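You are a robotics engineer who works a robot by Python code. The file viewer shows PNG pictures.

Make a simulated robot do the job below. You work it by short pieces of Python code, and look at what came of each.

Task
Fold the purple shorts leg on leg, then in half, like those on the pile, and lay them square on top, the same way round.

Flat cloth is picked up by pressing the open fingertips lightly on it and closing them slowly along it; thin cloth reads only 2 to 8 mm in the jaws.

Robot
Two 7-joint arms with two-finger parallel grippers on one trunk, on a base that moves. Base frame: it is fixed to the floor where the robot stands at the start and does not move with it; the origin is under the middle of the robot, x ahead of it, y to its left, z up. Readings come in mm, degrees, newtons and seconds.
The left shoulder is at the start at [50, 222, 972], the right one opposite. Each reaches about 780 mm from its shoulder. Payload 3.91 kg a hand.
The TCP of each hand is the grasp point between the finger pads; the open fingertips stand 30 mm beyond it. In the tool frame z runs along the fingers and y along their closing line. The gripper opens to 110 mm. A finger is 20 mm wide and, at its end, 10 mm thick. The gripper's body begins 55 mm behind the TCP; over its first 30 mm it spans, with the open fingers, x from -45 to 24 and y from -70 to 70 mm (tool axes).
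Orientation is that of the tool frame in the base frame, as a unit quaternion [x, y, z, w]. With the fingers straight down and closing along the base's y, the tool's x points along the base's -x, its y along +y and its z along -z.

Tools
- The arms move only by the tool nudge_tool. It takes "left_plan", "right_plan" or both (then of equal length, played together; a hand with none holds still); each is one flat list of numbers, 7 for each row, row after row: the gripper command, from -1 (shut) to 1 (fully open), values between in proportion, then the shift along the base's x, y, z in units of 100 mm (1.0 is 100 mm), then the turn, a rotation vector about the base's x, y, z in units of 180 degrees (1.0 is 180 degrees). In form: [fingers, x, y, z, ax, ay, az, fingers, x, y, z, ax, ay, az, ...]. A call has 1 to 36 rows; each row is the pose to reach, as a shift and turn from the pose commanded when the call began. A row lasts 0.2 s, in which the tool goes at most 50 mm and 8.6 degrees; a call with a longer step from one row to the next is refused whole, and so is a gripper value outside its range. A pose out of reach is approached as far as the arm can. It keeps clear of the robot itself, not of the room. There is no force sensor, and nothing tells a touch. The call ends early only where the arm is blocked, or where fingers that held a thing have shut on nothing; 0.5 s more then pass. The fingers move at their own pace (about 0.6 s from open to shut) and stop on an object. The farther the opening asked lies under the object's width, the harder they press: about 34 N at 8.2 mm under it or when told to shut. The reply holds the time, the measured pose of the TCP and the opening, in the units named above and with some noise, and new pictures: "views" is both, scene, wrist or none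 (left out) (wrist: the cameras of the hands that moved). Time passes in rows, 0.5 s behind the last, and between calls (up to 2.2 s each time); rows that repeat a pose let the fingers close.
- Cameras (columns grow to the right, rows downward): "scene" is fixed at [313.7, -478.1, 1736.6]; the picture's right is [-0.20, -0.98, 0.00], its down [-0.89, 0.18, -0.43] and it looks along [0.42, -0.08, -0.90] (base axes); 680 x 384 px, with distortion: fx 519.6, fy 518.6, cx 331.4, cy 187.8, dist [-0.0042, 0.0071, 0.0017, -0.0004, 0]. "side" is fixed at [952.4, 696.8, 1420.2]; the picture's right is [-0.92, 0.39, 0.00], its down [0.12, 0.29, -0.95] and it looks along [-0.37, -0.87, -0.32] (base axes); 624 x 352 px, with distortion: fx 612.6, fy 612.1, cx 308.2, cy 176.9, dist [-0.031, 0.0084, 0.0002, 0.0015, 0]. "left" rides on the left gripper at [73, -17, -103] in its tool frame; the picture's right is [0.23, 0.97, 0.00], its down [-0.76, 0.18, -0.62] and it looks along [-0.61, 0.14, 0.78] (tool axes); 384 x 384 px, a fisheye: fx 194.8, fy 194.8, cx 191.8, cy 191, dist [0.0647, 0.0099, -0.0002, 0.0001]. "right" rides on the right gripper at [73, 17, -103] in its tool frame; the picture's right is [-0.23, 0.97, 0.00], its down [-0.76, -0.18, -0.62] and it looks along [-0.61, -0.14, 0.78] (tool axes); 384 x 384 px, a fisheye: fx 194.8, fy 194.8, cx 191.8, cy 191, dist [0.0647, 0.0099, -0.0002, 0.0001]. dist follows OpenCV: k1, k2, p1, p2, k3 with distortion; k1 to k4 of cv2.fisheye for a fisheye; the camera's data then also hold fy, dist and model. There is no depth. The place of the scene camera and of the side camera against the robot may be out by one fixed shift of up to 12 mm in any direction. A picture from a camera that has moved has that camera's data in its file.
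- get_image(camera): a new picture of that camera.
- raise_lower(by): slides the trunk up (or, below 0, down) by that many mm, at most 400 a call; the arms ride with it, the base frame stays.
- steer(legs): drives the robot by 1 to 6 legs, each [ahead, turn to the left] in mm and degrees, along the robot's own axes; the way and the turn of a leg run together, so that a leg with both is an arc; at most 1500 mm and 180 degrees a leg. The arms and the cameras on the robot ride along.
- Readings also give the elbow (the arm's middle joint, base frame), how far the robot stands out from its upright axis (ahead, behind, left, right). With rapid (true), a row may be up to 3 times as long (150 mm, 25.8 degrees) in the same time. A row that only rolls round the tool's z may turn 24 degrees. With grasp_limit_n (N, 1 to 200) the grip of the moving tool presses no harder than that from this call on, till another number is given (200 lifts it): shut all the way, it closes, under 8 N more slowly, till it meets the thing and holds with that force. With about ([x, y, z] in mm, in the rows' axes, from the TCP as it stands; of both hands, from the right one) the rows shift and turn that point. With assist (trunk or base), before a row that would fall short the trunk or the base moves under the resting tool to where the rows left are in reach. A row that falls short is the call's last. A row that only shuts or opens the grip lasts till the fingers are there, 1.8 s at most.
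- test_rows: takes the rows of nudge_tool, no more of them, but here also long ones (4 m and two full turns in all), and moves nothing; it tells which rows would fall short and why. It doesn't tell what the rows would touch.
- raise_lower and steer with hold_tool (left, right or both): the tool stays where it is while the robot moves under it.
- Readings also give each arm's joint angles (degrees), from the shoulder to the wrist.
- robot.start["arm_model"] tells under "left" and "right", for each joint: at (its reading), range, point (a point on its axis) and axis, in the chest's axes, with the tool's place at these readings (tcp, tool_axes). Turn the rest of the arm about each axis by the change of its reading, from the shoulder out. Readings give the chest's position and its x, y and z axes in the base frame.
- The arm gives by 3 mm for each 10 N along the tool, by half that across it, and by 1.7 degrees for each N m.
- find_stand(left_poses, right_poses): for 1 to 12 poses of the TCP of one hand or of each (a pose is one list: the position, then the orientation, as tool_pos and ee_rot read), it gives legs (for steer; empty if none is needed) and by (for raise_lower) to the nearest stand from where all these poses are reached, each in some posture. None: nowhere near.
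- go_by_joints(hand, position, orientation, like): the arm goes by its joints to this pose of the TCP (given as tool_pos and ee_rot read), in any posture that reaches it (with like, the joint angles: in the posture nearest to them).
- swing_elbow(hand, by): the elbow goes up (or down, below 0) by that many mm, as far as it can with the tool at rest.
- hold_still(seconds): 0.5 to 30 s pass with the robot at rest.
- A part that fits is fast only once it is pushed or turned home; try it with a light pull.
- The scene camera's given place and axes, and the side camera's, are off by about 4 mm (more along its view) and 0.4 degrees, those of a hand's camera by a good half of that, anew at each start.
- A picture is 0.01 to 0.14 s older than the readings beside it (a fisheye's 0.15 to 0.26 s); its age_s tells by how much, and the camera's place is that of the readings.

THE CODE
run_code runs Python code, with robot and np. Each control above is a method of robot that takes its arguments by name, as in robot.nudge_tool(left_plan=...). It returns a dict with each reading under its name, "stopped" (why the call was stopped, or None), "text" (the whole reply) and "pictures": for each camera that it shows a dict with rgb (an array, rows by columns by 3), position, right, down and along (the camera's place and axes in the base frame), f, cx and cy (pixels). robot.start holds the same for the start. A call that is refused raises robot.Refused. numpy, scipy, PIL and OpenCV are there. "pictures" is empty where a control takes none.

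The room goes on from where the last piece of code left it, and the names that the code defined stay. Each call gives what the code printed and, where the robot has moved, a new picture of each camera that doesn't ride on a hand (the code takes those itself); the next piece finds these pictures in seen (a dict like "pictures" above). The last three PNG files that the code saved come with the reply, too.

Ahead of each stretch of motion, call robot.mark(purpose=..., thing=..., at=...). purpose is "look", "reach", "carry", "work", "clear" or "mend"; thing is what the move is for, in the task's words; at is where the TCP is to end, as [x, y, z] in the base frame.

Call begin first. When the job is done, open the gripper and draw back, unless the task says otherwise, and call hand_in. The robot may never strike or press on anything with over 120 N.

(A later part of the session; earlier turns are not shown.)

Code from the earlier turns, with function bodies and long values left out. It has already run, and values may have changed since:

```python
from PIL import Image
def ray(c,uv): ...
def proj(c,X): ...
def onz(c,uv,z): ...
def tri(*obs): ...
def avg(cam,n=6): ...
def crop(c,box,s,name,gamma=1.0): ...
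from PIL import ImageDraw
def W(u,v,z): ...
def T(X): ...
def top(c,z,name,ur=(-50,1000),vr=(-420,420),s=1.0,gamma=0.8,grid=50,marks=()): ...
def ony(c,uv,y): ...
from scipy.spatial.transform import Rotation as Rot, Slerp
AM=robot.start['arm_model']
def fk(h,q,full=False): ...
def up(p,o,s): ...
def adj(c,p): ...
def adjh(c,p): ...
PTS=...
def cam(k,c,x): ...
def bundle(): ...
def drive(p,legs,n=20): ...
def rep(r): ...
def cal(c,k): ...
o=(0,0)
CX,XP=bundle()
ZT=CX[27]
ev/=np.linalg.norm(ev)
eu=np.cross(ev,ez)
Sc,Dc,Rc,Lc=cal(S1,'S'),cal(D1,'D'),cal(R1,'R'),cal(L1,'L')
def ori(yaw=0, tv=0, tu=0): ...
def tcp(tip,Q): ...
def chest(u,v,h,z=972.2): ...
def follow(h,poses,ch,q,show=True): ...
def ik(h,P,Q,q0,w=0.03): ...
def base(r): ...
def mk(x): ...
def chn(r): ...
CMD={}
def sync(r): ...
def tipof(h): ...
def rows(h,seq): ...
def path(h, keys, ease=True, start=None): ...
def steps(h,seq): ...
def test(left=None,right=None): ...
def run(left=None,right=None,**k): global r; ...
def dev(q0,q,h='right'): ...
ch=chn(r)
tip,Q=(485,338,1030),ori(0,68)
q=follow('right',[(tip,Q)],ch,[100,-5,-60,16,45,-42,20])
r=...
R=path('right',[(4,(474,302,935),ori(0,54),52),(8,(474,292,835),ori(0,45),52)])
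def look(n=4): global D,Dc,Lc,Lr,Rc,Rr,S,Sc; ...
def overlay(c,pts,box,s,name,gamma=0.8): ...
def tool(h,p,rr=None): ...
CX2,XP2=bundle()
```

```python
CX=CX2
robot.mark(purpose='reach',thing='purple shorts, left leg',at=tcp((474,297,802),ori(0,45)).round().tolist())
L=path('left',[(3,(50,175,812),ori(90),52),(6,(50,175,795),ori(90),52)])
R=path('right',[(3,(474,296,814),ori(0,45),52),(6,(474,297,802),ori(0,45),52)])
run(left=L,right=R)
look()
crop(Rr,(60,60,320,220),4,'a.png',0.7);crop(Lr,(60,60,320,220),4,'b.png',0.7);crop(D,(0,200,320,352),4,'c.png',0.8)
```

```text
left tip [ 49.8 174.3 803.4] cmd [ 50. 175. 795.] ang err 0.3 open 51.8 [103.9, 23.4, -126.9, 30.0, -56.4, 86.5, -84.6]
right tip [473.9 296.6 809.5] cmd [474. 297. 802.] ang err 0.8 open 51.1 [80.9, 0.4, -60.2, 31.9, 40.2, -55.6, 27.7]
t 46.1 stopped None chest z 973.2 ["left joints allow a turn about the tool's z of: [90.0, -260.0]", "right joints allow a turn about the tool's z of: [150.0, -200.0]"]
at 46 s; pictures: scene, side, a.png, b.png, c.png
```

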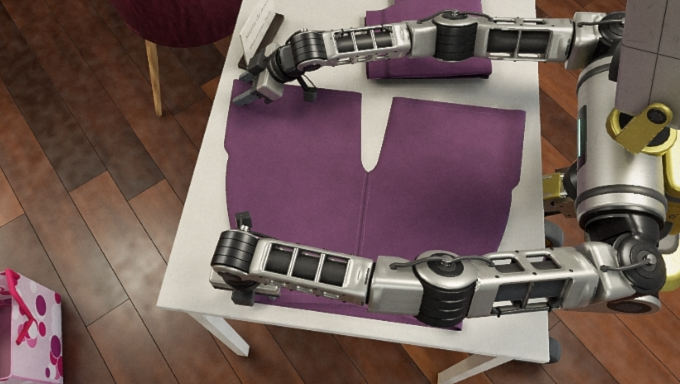

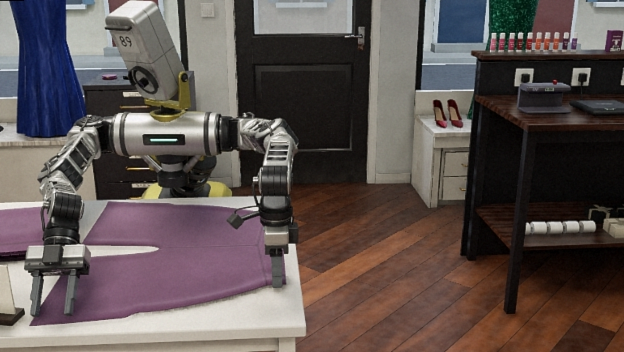

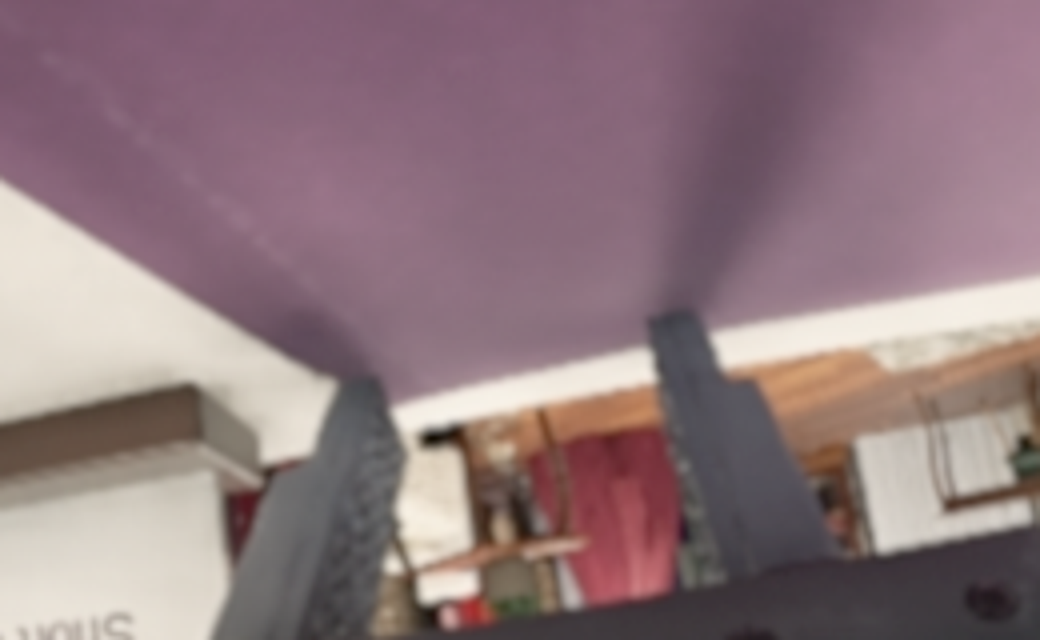

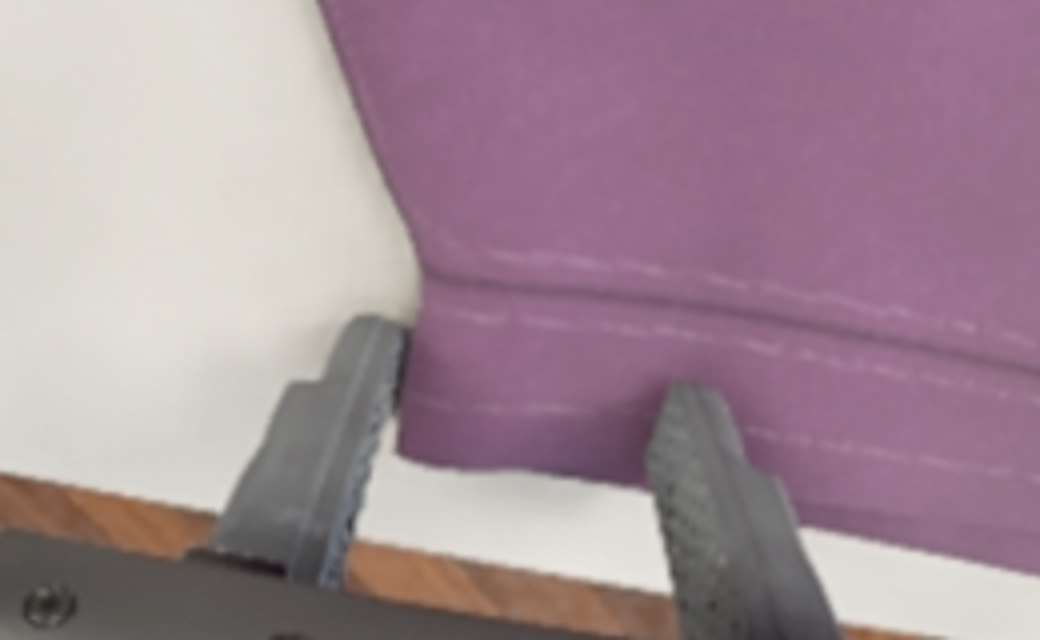

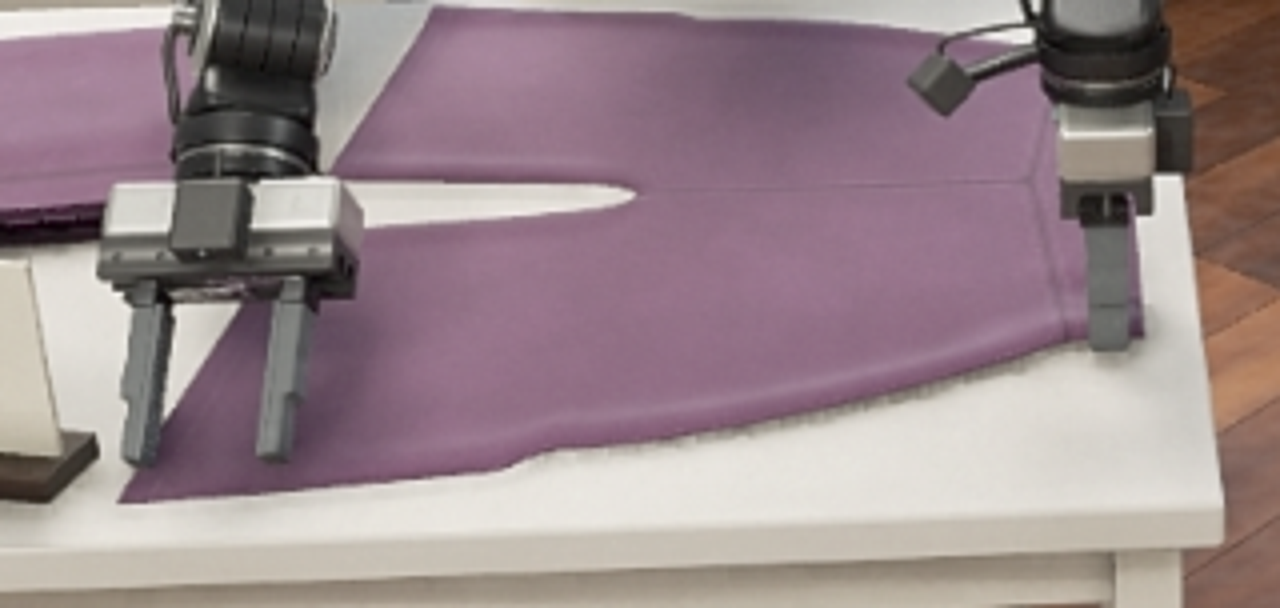

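```python
robot.mark(purpose='reach',thing='purple shorts, left leg',at=tcp((451,297,806),ori(0,45)).round().tolist())
gs=[52,46,40,34,28,22,16,0,0,0]
L=[((50,175-(52-max(g,7))/2,800),ori(90),g) for g in gs]
R=[((474-(52-max(g,7))/2,297,806.5),ori(0,45),g) for g in gs]
run(left=L,right=R)
look()
crop(Rr,(60,60,320,220),4,'a.png',0.7);crop(Lr,(60,60,320,220),4,'b.png',0.7);crop(D,(0,200,320,352),4,'c.png',0.8)
```

```text
left tip [ 51.  153.2 804.2] cmd [ 50.  152.5 800. ] ang err 0.3 open 7.1 [108.5, 30.9, -124.9, 46.5, -61.0, 83.6, -76.8]
right tip [450.6 297.2 810.2] cmd [451.5 297.  806.5] ang err 0.6 open 3.7 [82.2, -3.7, -60.2, 27.7, 39.4, -55.0, 28.4]
t 48.1 stopped None chest z 972.0 ["left joints allow a turn about the tool's z of: [90.0, -250.0]", "right joints allow a turn about the tool's z of: [150.0, -200.0]"]
at 48 s; pictures: scene, side, a.png, b.png, c.png
```

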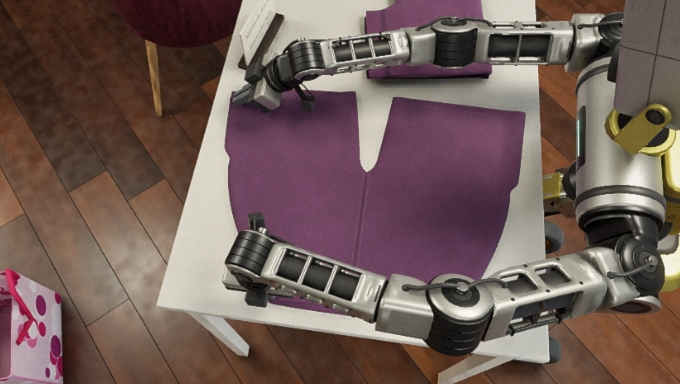

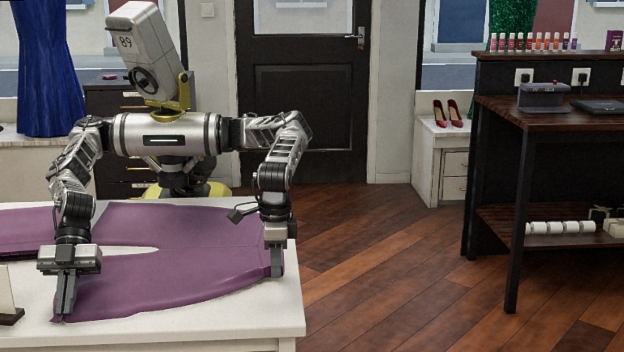

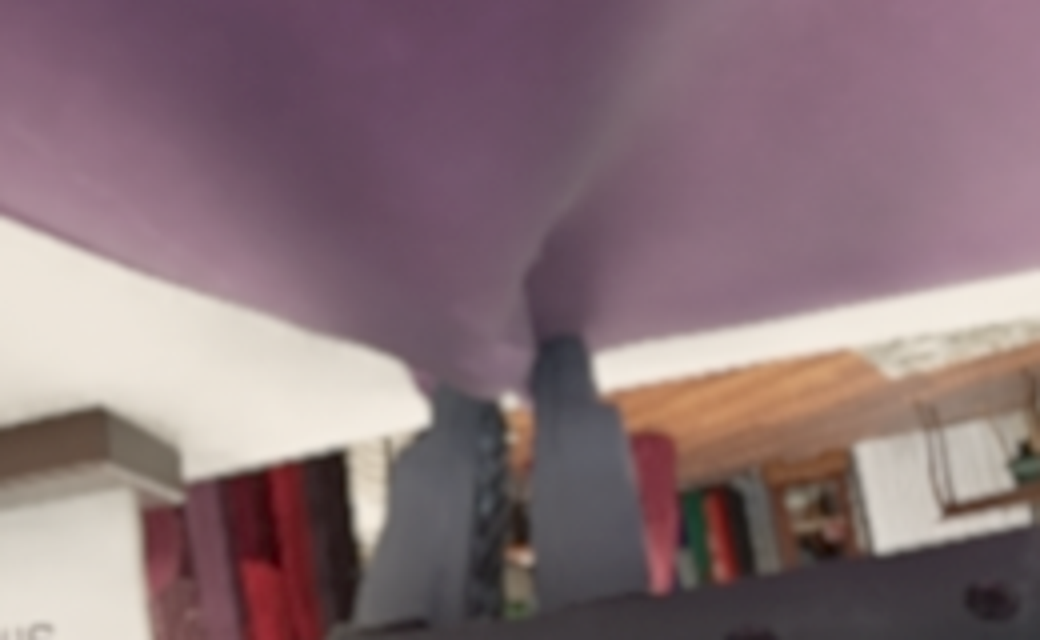

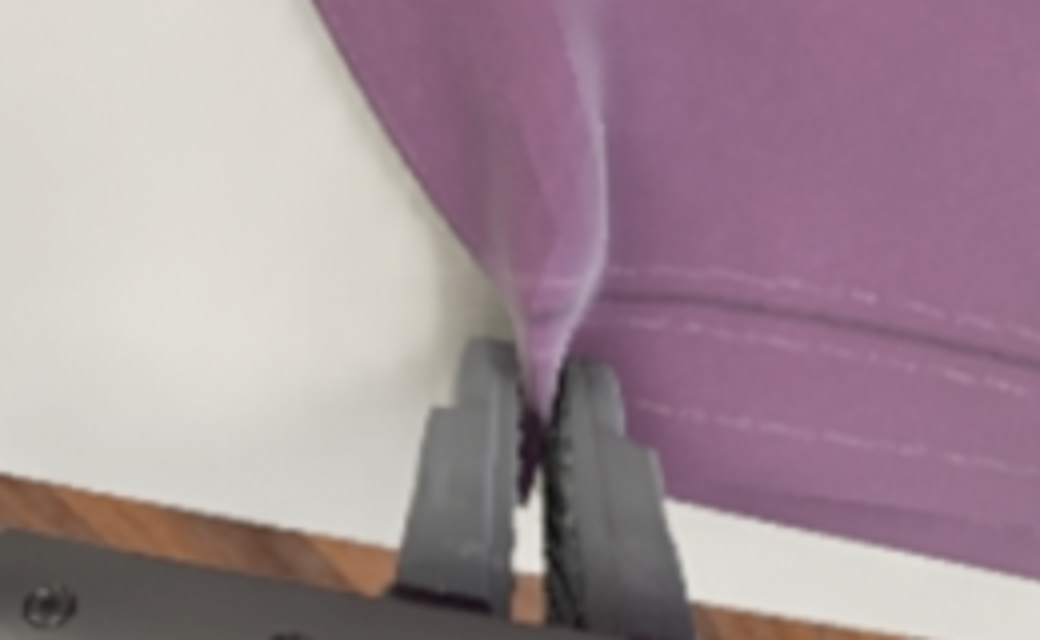

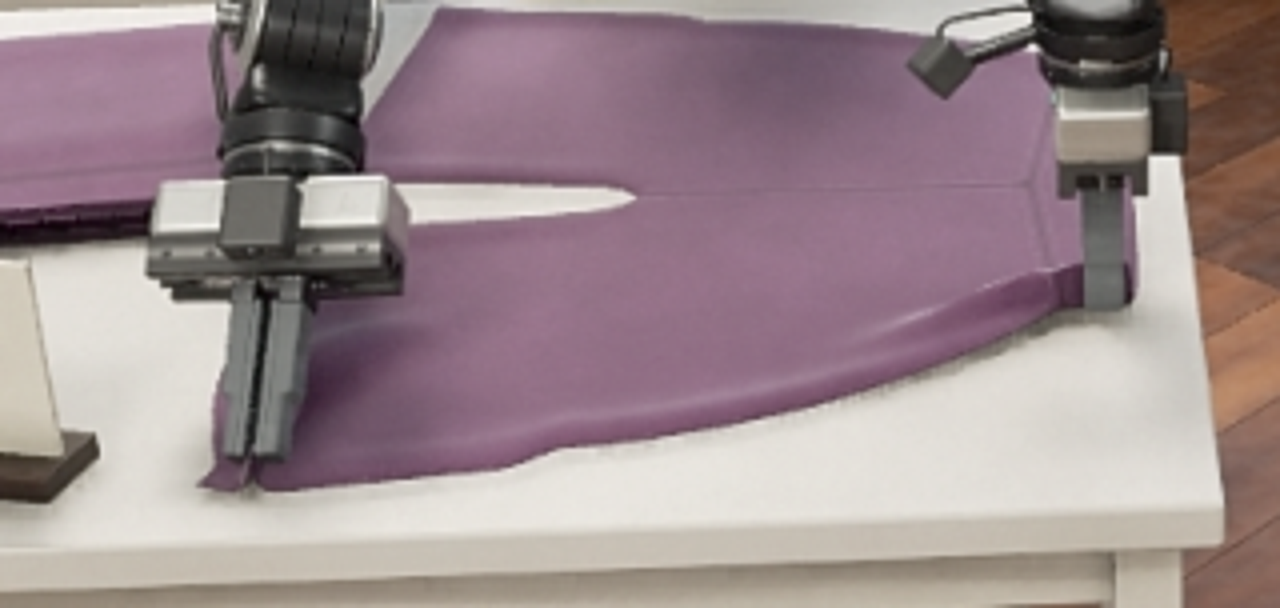

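```python
def ease(n,k=0.5):
    x=np.arange(1,n+1)/n;return (1-k)*x+k*(3*x*x-2*x**3)
L=[];R=[]
for s in ease(16):
    ph=s*np.pi/2;sc=1-0.05*np.sin(2*ph)-0.085*np.sin(ph)
    L.append(((51,152.5*sc*np.cos(ph),803+152.5*sc*np.sin(ph)+3*(1-s)),ori(90,35*s**1.5),0))
    R.append(((451.5,297*sc*np.cos(ph),809+292*sc*np.sin(ph)),ori(0,45+15*s),0))
test(L,R)
print(L[-1][0],R[-1][0])
chb=chest(320,-715,86)
follow('left',[L[-1][:2],((51,-70,880),ori(90,40)),((51,-140,820),ori(90,45))],chb,r['left_joint angles'])
_=follow('right',[R[-1][:2],((451,-140,950),ori(0,60)),((451,-283,825),ori(0,58))],chb,[100,30,-80,80,80,-70,50])
```

```text
{'left': (np.float64(17.5), np.float64(3.2)), 'right': (np.float64(32.3), np.float64(1.2))}
every row is in reach
(51, np.float64(8.54420763680119e-15), np.float64(942.5375)) (451.5, np.float64(1.664019454511445e-14), np.float64(1076.18))
left [ 51.   0. 943.] err 0.0 [ 117.   32. -116.   50.  -78.   63.  -69.] elbow [ -23. -402. 1083.]
left [ 51 -70 880] err 0.0 [ 116.   52. -114.   88. -101.   57.  -44.] elbow [-107. -453. 1053.]
left [  51 -140  820] err 0.0 [ 108.   66. -111.  113. -125.   57.  -27.] elbow [-152. -498. 1008.]
right [ 452.    0. 1076.] err 0.0 [112.  12. -86.  53.  64. -63.  42.] elbow [ 607. -411. 1084.]
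right [ 451 -140  950] err 0.0 [103.  35. -89. 109.  46. -76.  76.] elbow [ 715. -443. 1032.]
right [ 451 -283  825] err 0.0 [ 91.  40. -99. 141.  27. -93.  99.] elbow [ 737. -453.  974.]
at 48 s; pictures: scene, side
```

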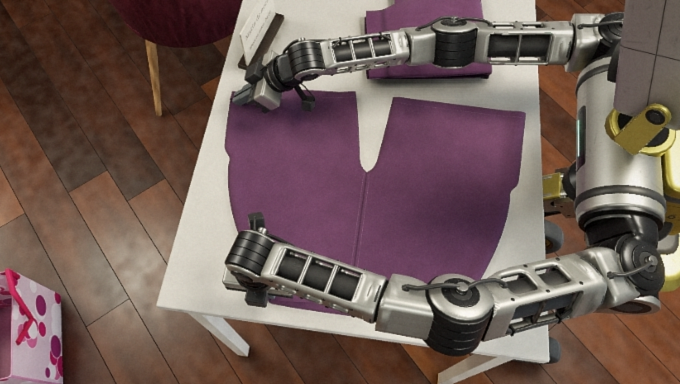

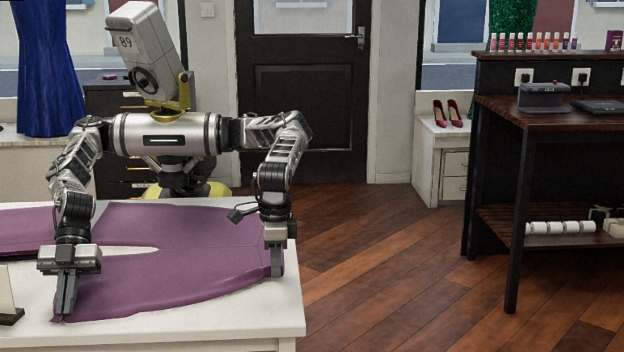

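```python
robot.mark(purpose='work',thing='purple shorts, fold leg on leg',at=tcp((451,-283,825),ori(0,58)).round().tolist())
run(L,R)
look()
crop(Rr,(0,0,384,260),3,'a.png',0.7);crop(Lr,(0,0,384,260),3,'b.png',0.7);crop(D,(0,60,320,352),4,'c.png',0.8)
```

```text
left tip [ 5.100e+01 -1.000e-01  9.426e+02] cmd [ 51.    0.  942.5] ang err 0.2 open 4.3 [146.5, 74.6, -119.9, 122.9, -91.6, 81.2, -39.4]
right tip [ 4.5140e+02 -2.0000e-01  1.0758e+03] cmd [ 451.5    0.  1076.2] ang err 0.1 open 3.4 [107.9, 29.7, -62.1, 118.0, 60.0, -105.0, 72.2]
t 51.8 stopped None chest z 973.2 ["left joints allow a turn about the tool's z of: [130.0, -210.0]", "right joints allow a turn about the tool's z of: [100.0, -250.0]"]
at 53 s; pictures: scene, side, a.png, b.png, c.png
```

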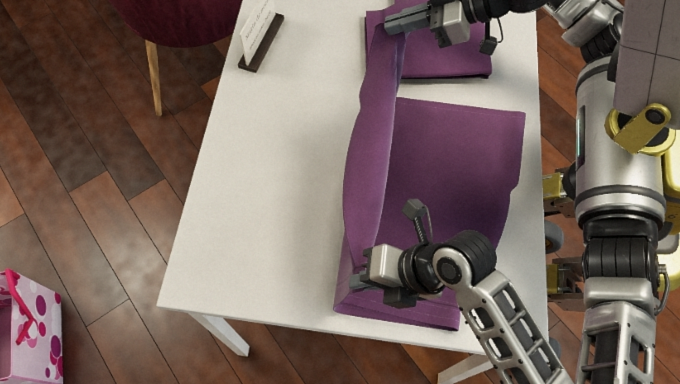

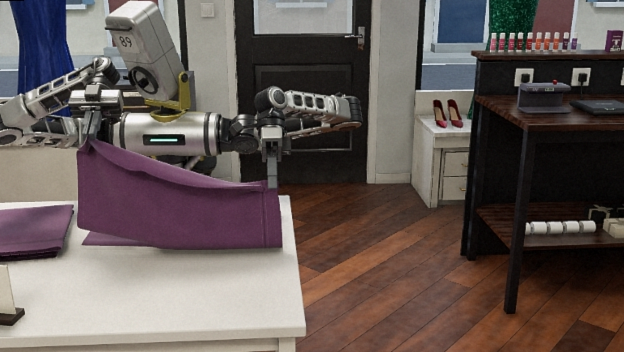

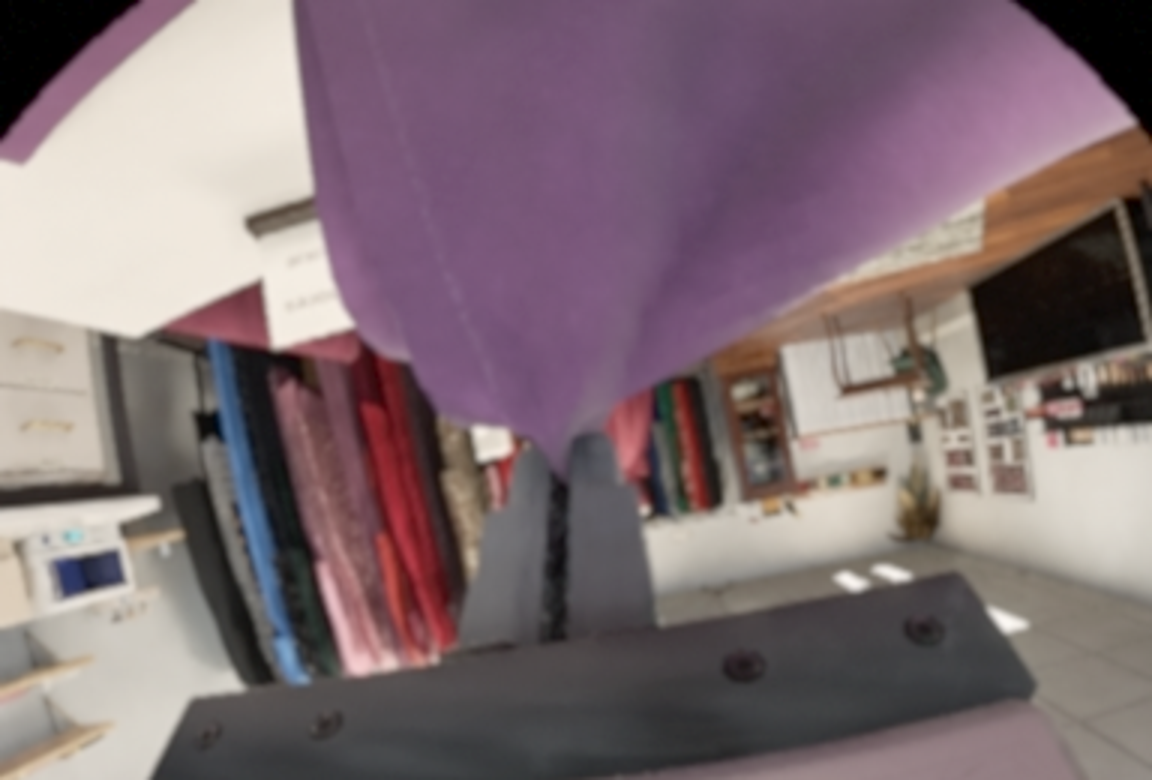

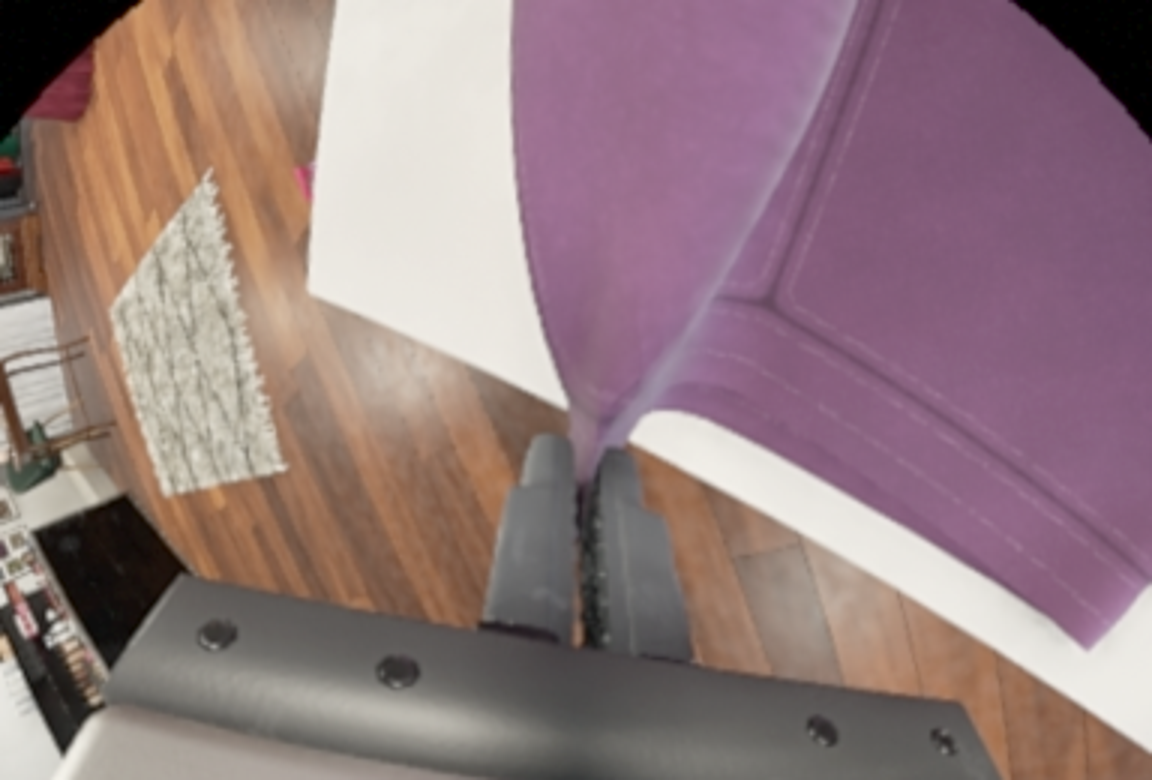

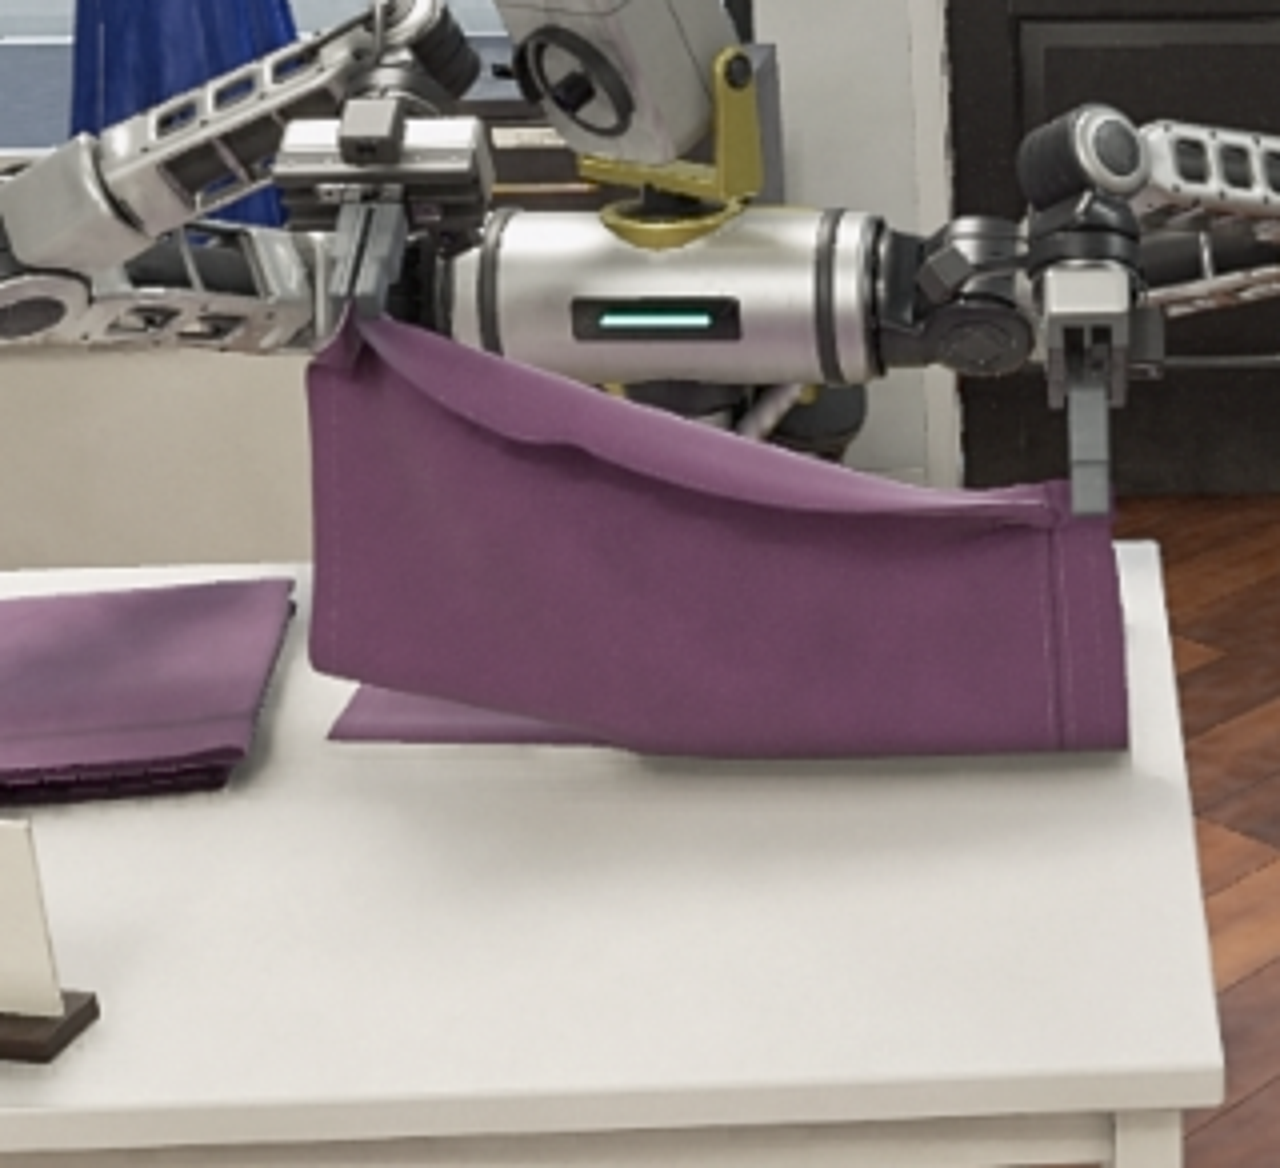

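```python
import time
def feas(h,poses,ch,q):
    q=np.array(q,float);worst=0;mg=99;lo,hi=np.array(AM[h]['range']).T
    for tip,Q in poses:
        q,e=ik(h,ch[1].T@(tcp(tip,Q)-ch[0]),ch[1].T@Q,q,w=0.01);worst=max(worst,e);mg=min(mg,np.minimum(q-lo,hi-q).min())
    return round(worst),round(mg)
qL0=[110,40,-110,80,-90,75,-120];qR0=[100,30,-80,80,80,-80,50]
F2=[((56,-90,803),ori(0,0,10)),((290,-90,1020),ori(0,0,-10)),((500,-90,825),ori(0,0,-30))]
PKL=[((300,-35,805),ori(0,0,10)),((330,-35,1060),ori(0,0,0))];PKR=[((300,-250,805),ori(0,0,10)),((330,-250,1060),ori(0,0,0))]
PLL=[((586,16,1050),ori(97,25)),((613,-192,840),ori(97,20))];PLR=[((799,44,1050),ori(97,25)),((826,-164,840),ori(97,20))]
t=time.time()
for u,v in ((400,-500),(460,-500),(520,-500),(460,-560),(520,-560),(560,-560)):
    for hd in (70,90,110):
        ch_=chest(u,v,hd,1030)
        print((u,v,hd),'F2',feas('left',F2,ch_,qL0),'pick',feas('left',PKL,ch_,qL0),feas('right',PKR,ch_,qR0),'place',feas('left',PLL,ch_,qL0[:6]+[-60]),feas('right',PLR,ch_,qR0[:6]+[100]))
print(time.time()-t)
```

```text
(400, -500, 70) F2 (0, 8) pick (0, 10) (39, 1) place (0, 14) (0, 27)
(400, -500, 90) F2 (24, 1) pick (0, 14) (0, 9) place (29, 1) (0, 16)
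(400, -500, 110) F2 (122, 1) pick (0, 5) (0, 18) place (113, 1) (0, 3)
(460, -500, 70) F2 (0, 2) pick (0, 6) (89, 1) place (0, 23) (0, 23)
(460, -500, 90) F2 (0, 5) pick (0, 13) (8, 1) place (0, 6) (0, 8)
(460, -500, 110) F2 (74, 1) pick (0, 9) (0, 18) place (70, 1) (1, 1)
(520, -500, 70) F2 (23, 1) pick (0, 1) (140, 1) place (0, 19) (0, 18)
(520, -500, 90) F2 (9, 1) pick (0, 11) (58, 1) place (0, 16) (0, 2)
(520, -500, 110) F2 (26, 1) pick (0, 9) (0, 8) place (30, 1) (37, 1)
(460, -560, 70) F2 (0, 4) pick (0, 7) (91, 1) place (0, 25) (6, 6)
(460, -560, 90) F2 (0, 1) pick (0, 10) (2, 1) place (16, 1) (0, 19)
(460, -560, 110) F2 (96, 1) pick (25, 1) (0, 17) place (100, 1) (0, 10)
(520, -560, 70) F2 (27, 1) pick (0, 4) (141, 1) place (0, 25) (0, 15)
(520, -560, 90) F2 (23, 1) pick (0, 9) (52, 1) place (0, 12) (0, 14)
(520, -560, 110) F2 (53, 1) pick (19, 1) (0, 12) place (63, 1) (0, 2)
(560, -560, 70) F2 (54, 1) pick (0, 2) (175, 1) place (0, 17) (0, 16)
(560, -560, 90) F2 (48, 1) pick (0, 8) (86, 1) place (0, 21) (0, 12)
(560, -560, 110) F2 (72, 1) pick (20, 1) (0, 4) place (40, 1) (10, 1)
6.50897479057312
at 53 s; pictures: none, as the robot has not moved
```

```python
robot.mark(purpose='work',thing='purple shorts, fold leg on leg',at=tcp((451,-283,825),ori(0,58)).round().tolist())
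print(drive(base(r),[[-225,-16]])[-1])
r=robot.steer(legs=[[-225,-16]],hold_tool='both');rep(r);print(r['text'][-200:])
print(T(CMD['left'][0]),T(CMD['right'][0]))
```

```text
[ 290.79349175 -678.90380308   69.7967617 ]
t 58.2 stopped None
left [ 52.3 -16.2 966.9] open 4.3 q [134.8, 63.8, -122.9, 85.2, -93.9, 72.2, -50.8] elbow [-104.9 -360.  1068. ]
right [ 452.2  -25.7 1091.1] open 3.4 q [106.1, -7.6, -66.1, 39.7, 55.2, -62.6, 29.7] elbow [ 559.3 -427.3 1061. ]
chest [ 290.9 -678.6  972.2] heading 69.7 [700.0, 290.0, 550.0, 290.0]
ing: [513.1, -1274.5, 51.0]
stands out: [700.0, 290.0, 550.0, 290.0]
chest position: [511.9, -1272.3, 972.2]
chest axes: [[0.6305, 0.7761, -0.0001], [-0.7761, 0.6305, -0.0001], [-0.0001, 0.0001, 1.0]]
[ 51.  -17.2 967.1] [ 451.5  -26.  1091.2]
at 58 s; pictures: scene, side
```

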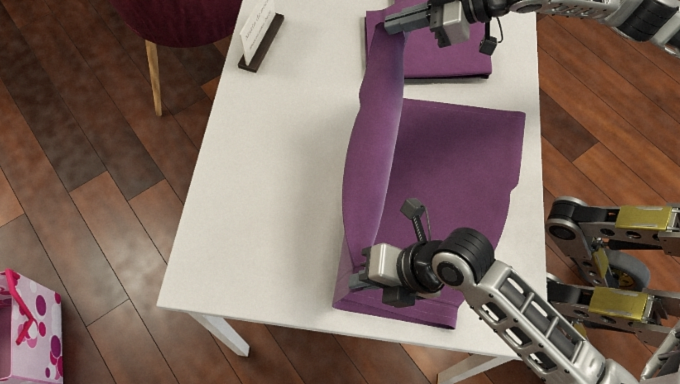

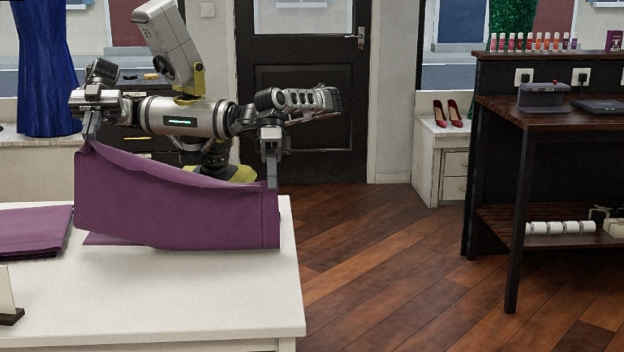

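```python
ZT=798.5
look()
top(Sc,806,'a.png',ur=(-50,620),vr=(-400,150),s=1.7);top(Lc,806,'b.png',ur=(-50,620),vr=(-400,150),s=1.7);crop(D,(40,100,320,280),4,'c.png',0.8)
```

```text
at 59 s; pictures: a.png, b.png, c.png
```

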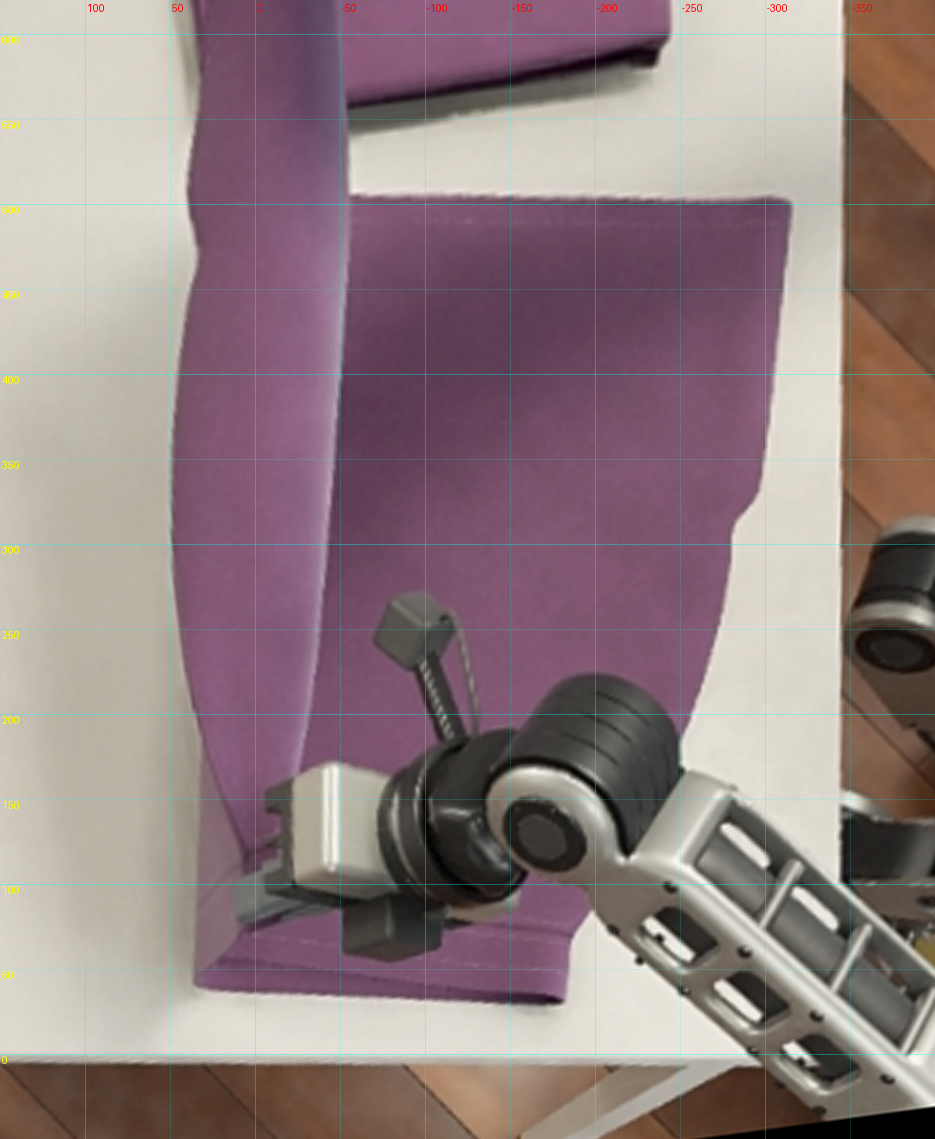

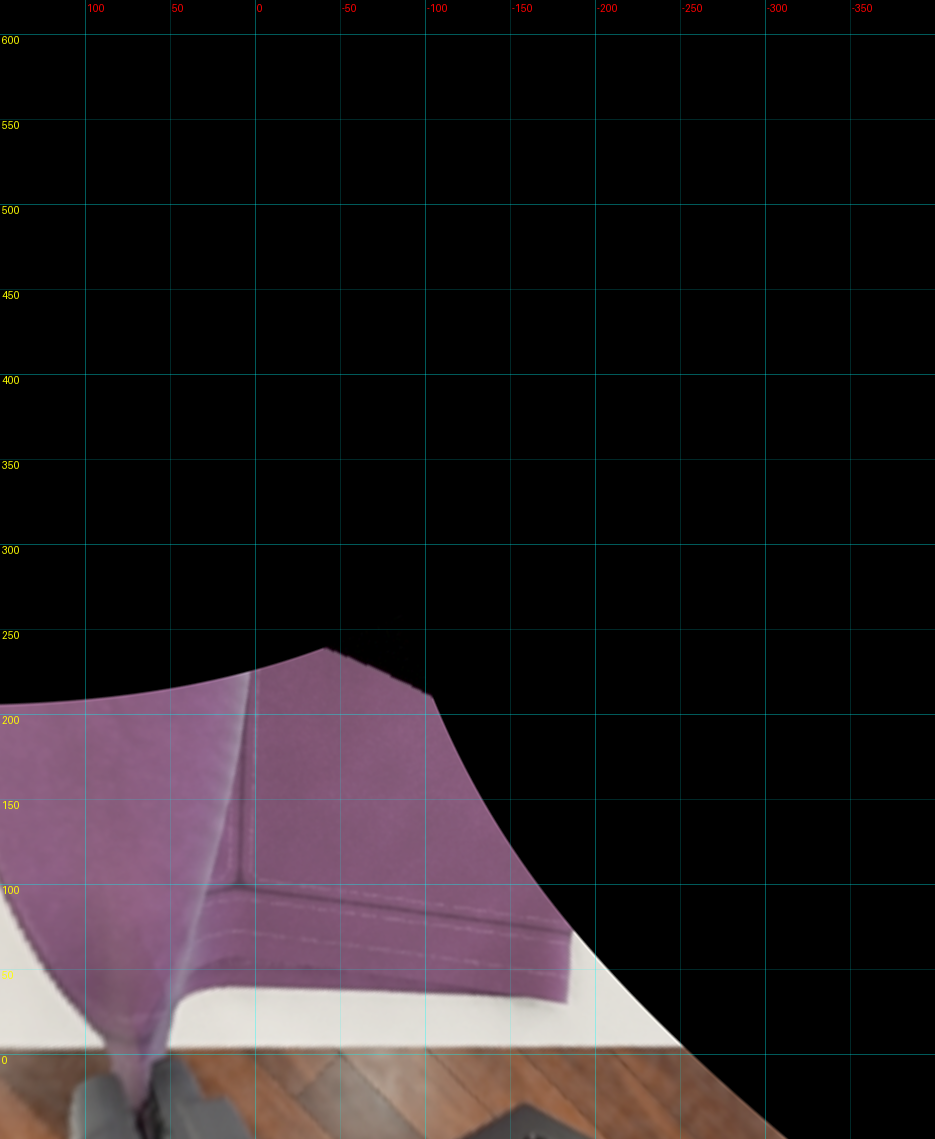

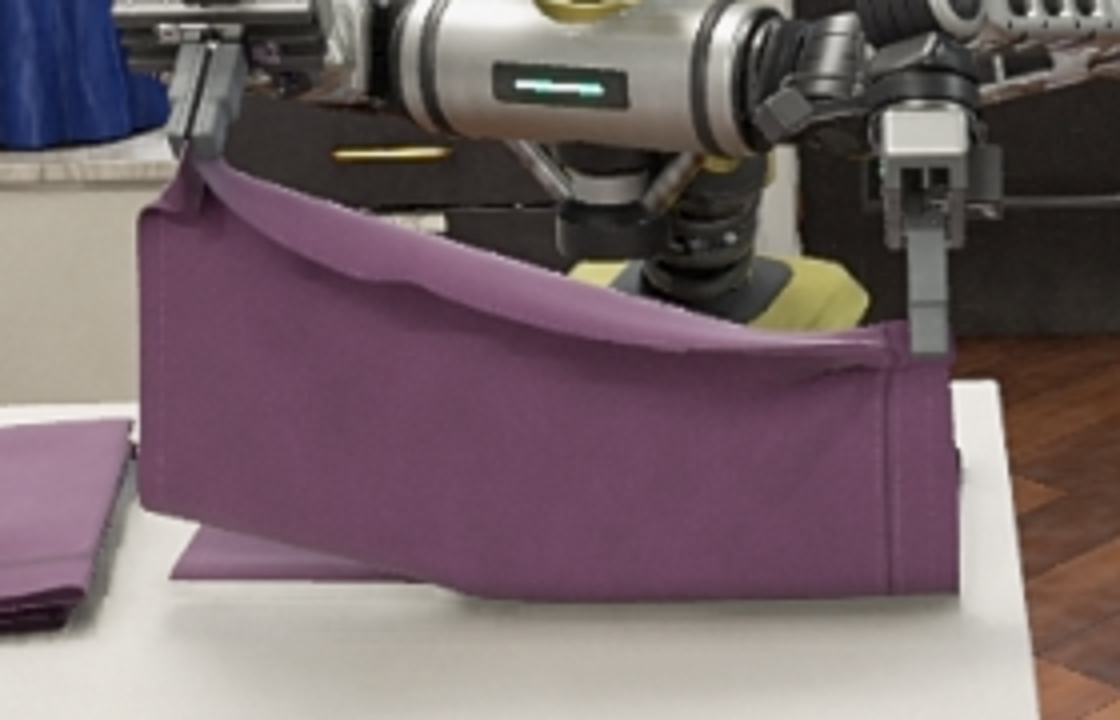

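```python
L=[];R=[]
for s in ease(16):
    ph=s*np.pi/2;sc=1-0.10*np.sin(2*ph)
    L.append(((51+1*s,-137*sc*np.sin(ph),830+112.5*sc*np.cos(ph)),ori(90,35+10*s),0))
    R.append(((451.5-5*s,-288*sc*np.sin(ph),832+244*sc*np.cos(ph)),ori(0,60),0))
test(L,R)
```

```text
{'left': (np.float64(14.4), np.float64(0.8)), 'right': (np.float64(29.6), np.float64(0.0))}
every row is in reach
at 59 s; pictures: scene, side
```

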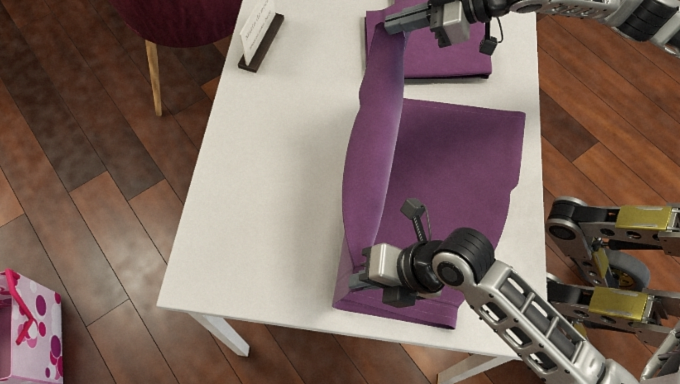

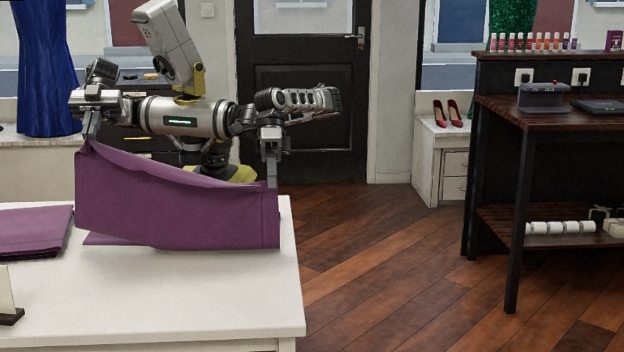

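```python
run(L,R)
look()
top(Sc,815,'a.png',ur=(-50,620),vr=(-400,150),s=1.7);crop(Lr,(0,0,384,260),3,'b.png',0.7);crop(D,(40,140,320,280),4,'c.png',0.8)
```

```text
left tip [  53.4 -136.5  829.9] cmd [  52. -137.  830.] ang err 0.3 open 4.3 [132.1, 96.5, -126.8, 133.6, -128.6, 73.8, -28.0]
right tip [ 447.1 -287.6  831.9] cmd [ 446.5 -288.   832. ] ang err 0.4 open 3.4 [76.2, 30.2, -86.2, 139.0, 19.5, -91.6, 83.0]
t 62.8 stopped None chest z 972.8 ["left joints allow a turn about the tool's z of: [140.0, -200.0]", "right joints allow a turn about the tool's z of: [150.0, -260.0]"]
at 63 s; pictures: scene, side, a.png, b.png, c.png
```

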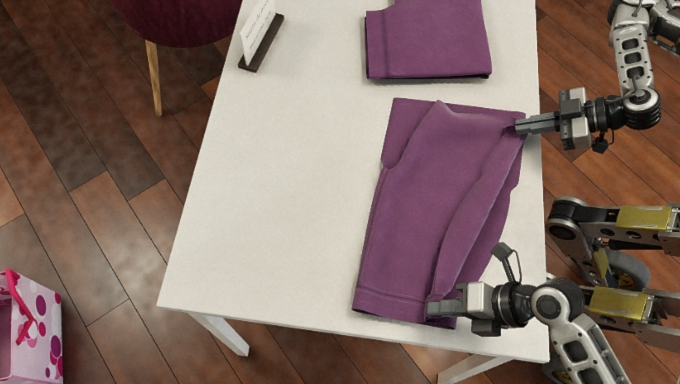

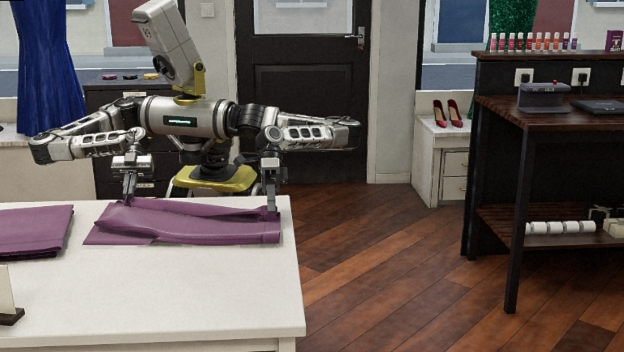

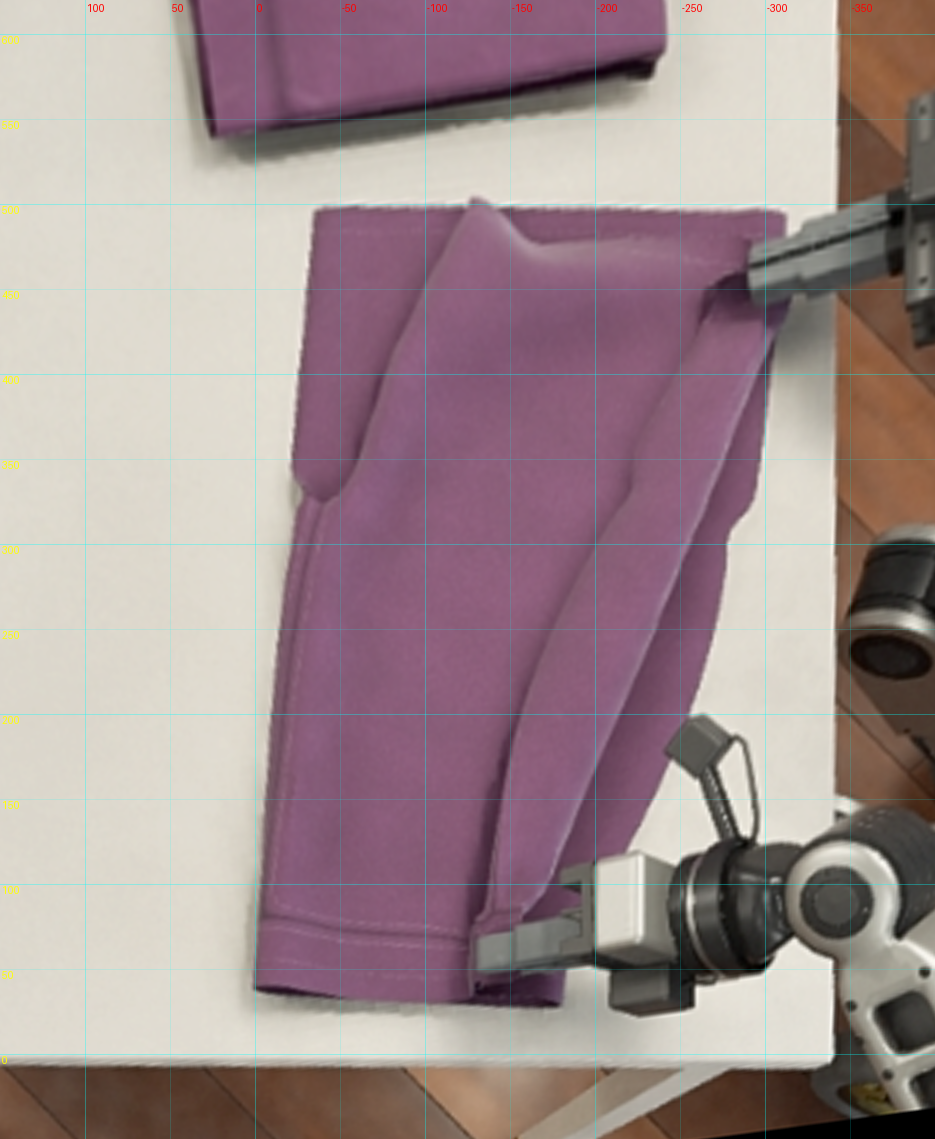

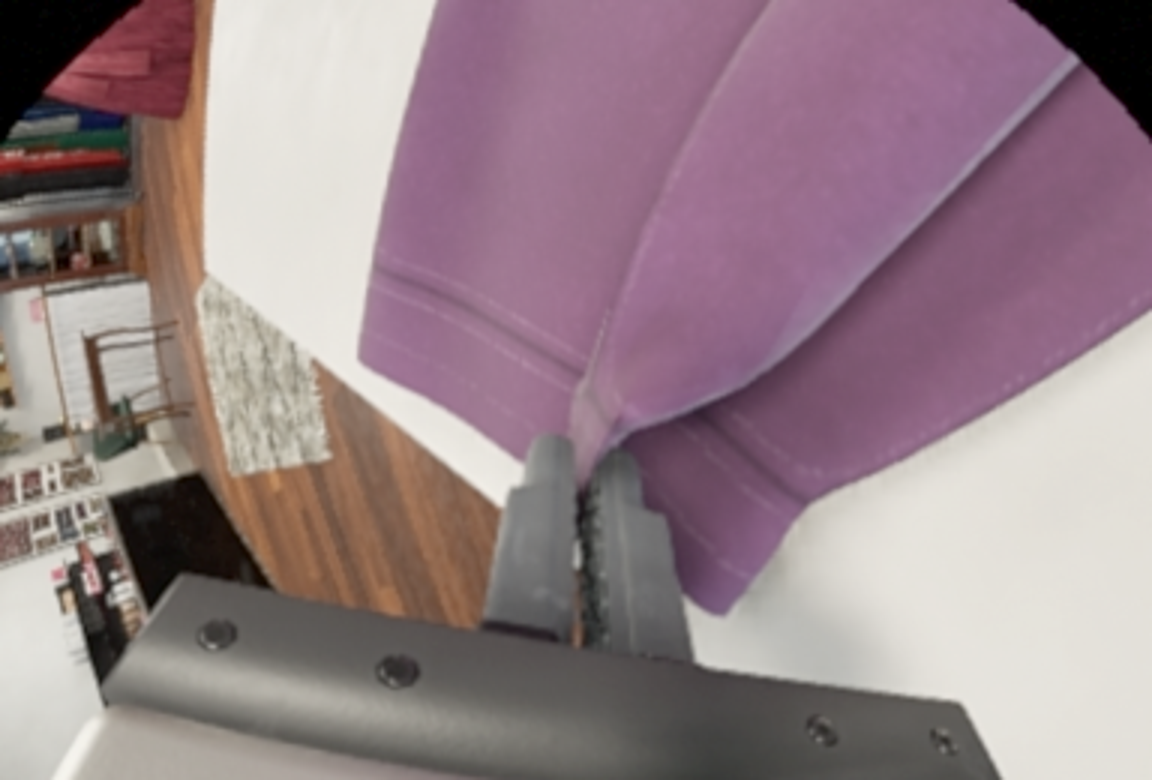

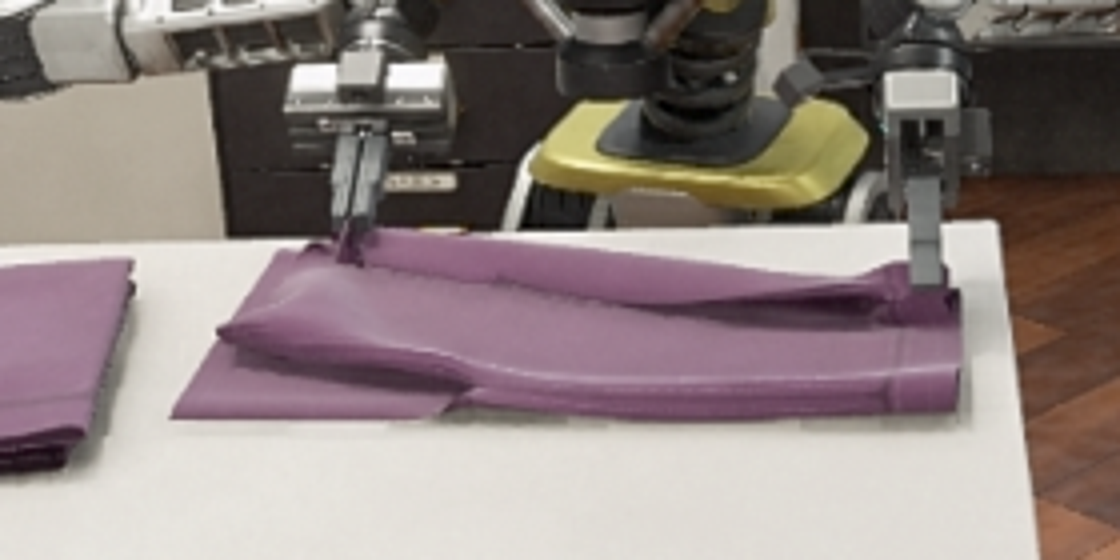

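```python
Dapex=None
crop(S,(340,80,560,340),5,'a.png',0.7);crop(Rr,(0,0,384,260),3,'b.png',0.7);crop(D,(70,170,190,260),9,'c.png',0.7)
print('inner hem corner',T(tri((Sc,(438.5,100.5)),(Dc,up((218,330),(40,140),4)))[0]))
print('crotch',T(tri((Sc,(392,168)),(Dc,up((470,385),(40,140),4)))[0]))
d=ray(Dc,[up((140,505),(40,100),4)]);t=(510-T(Dc['position'])[0])/(d@eu);print('corner at apex if u=510',T(Dc['position']+d*t[:,None]))
for v in (0,-20,-40):
    t=(v-T(Dc['position'])[1])/(d@ev);print(T(Dc['position']+d*t[:,None]))
```

```text
inner hem corner [ 501.  -130.5  816.7]
crotch [330.2 -46.8 810.9]
corner at apex if u=510 [[510.   -7.4 859.5]]
[[507.5   0.  862.6]]
[[514.2 -20.  854.3]]
[[520.8 -40.  845.9]]
at 63 s; pictures: a.png, b.png, c.png
```

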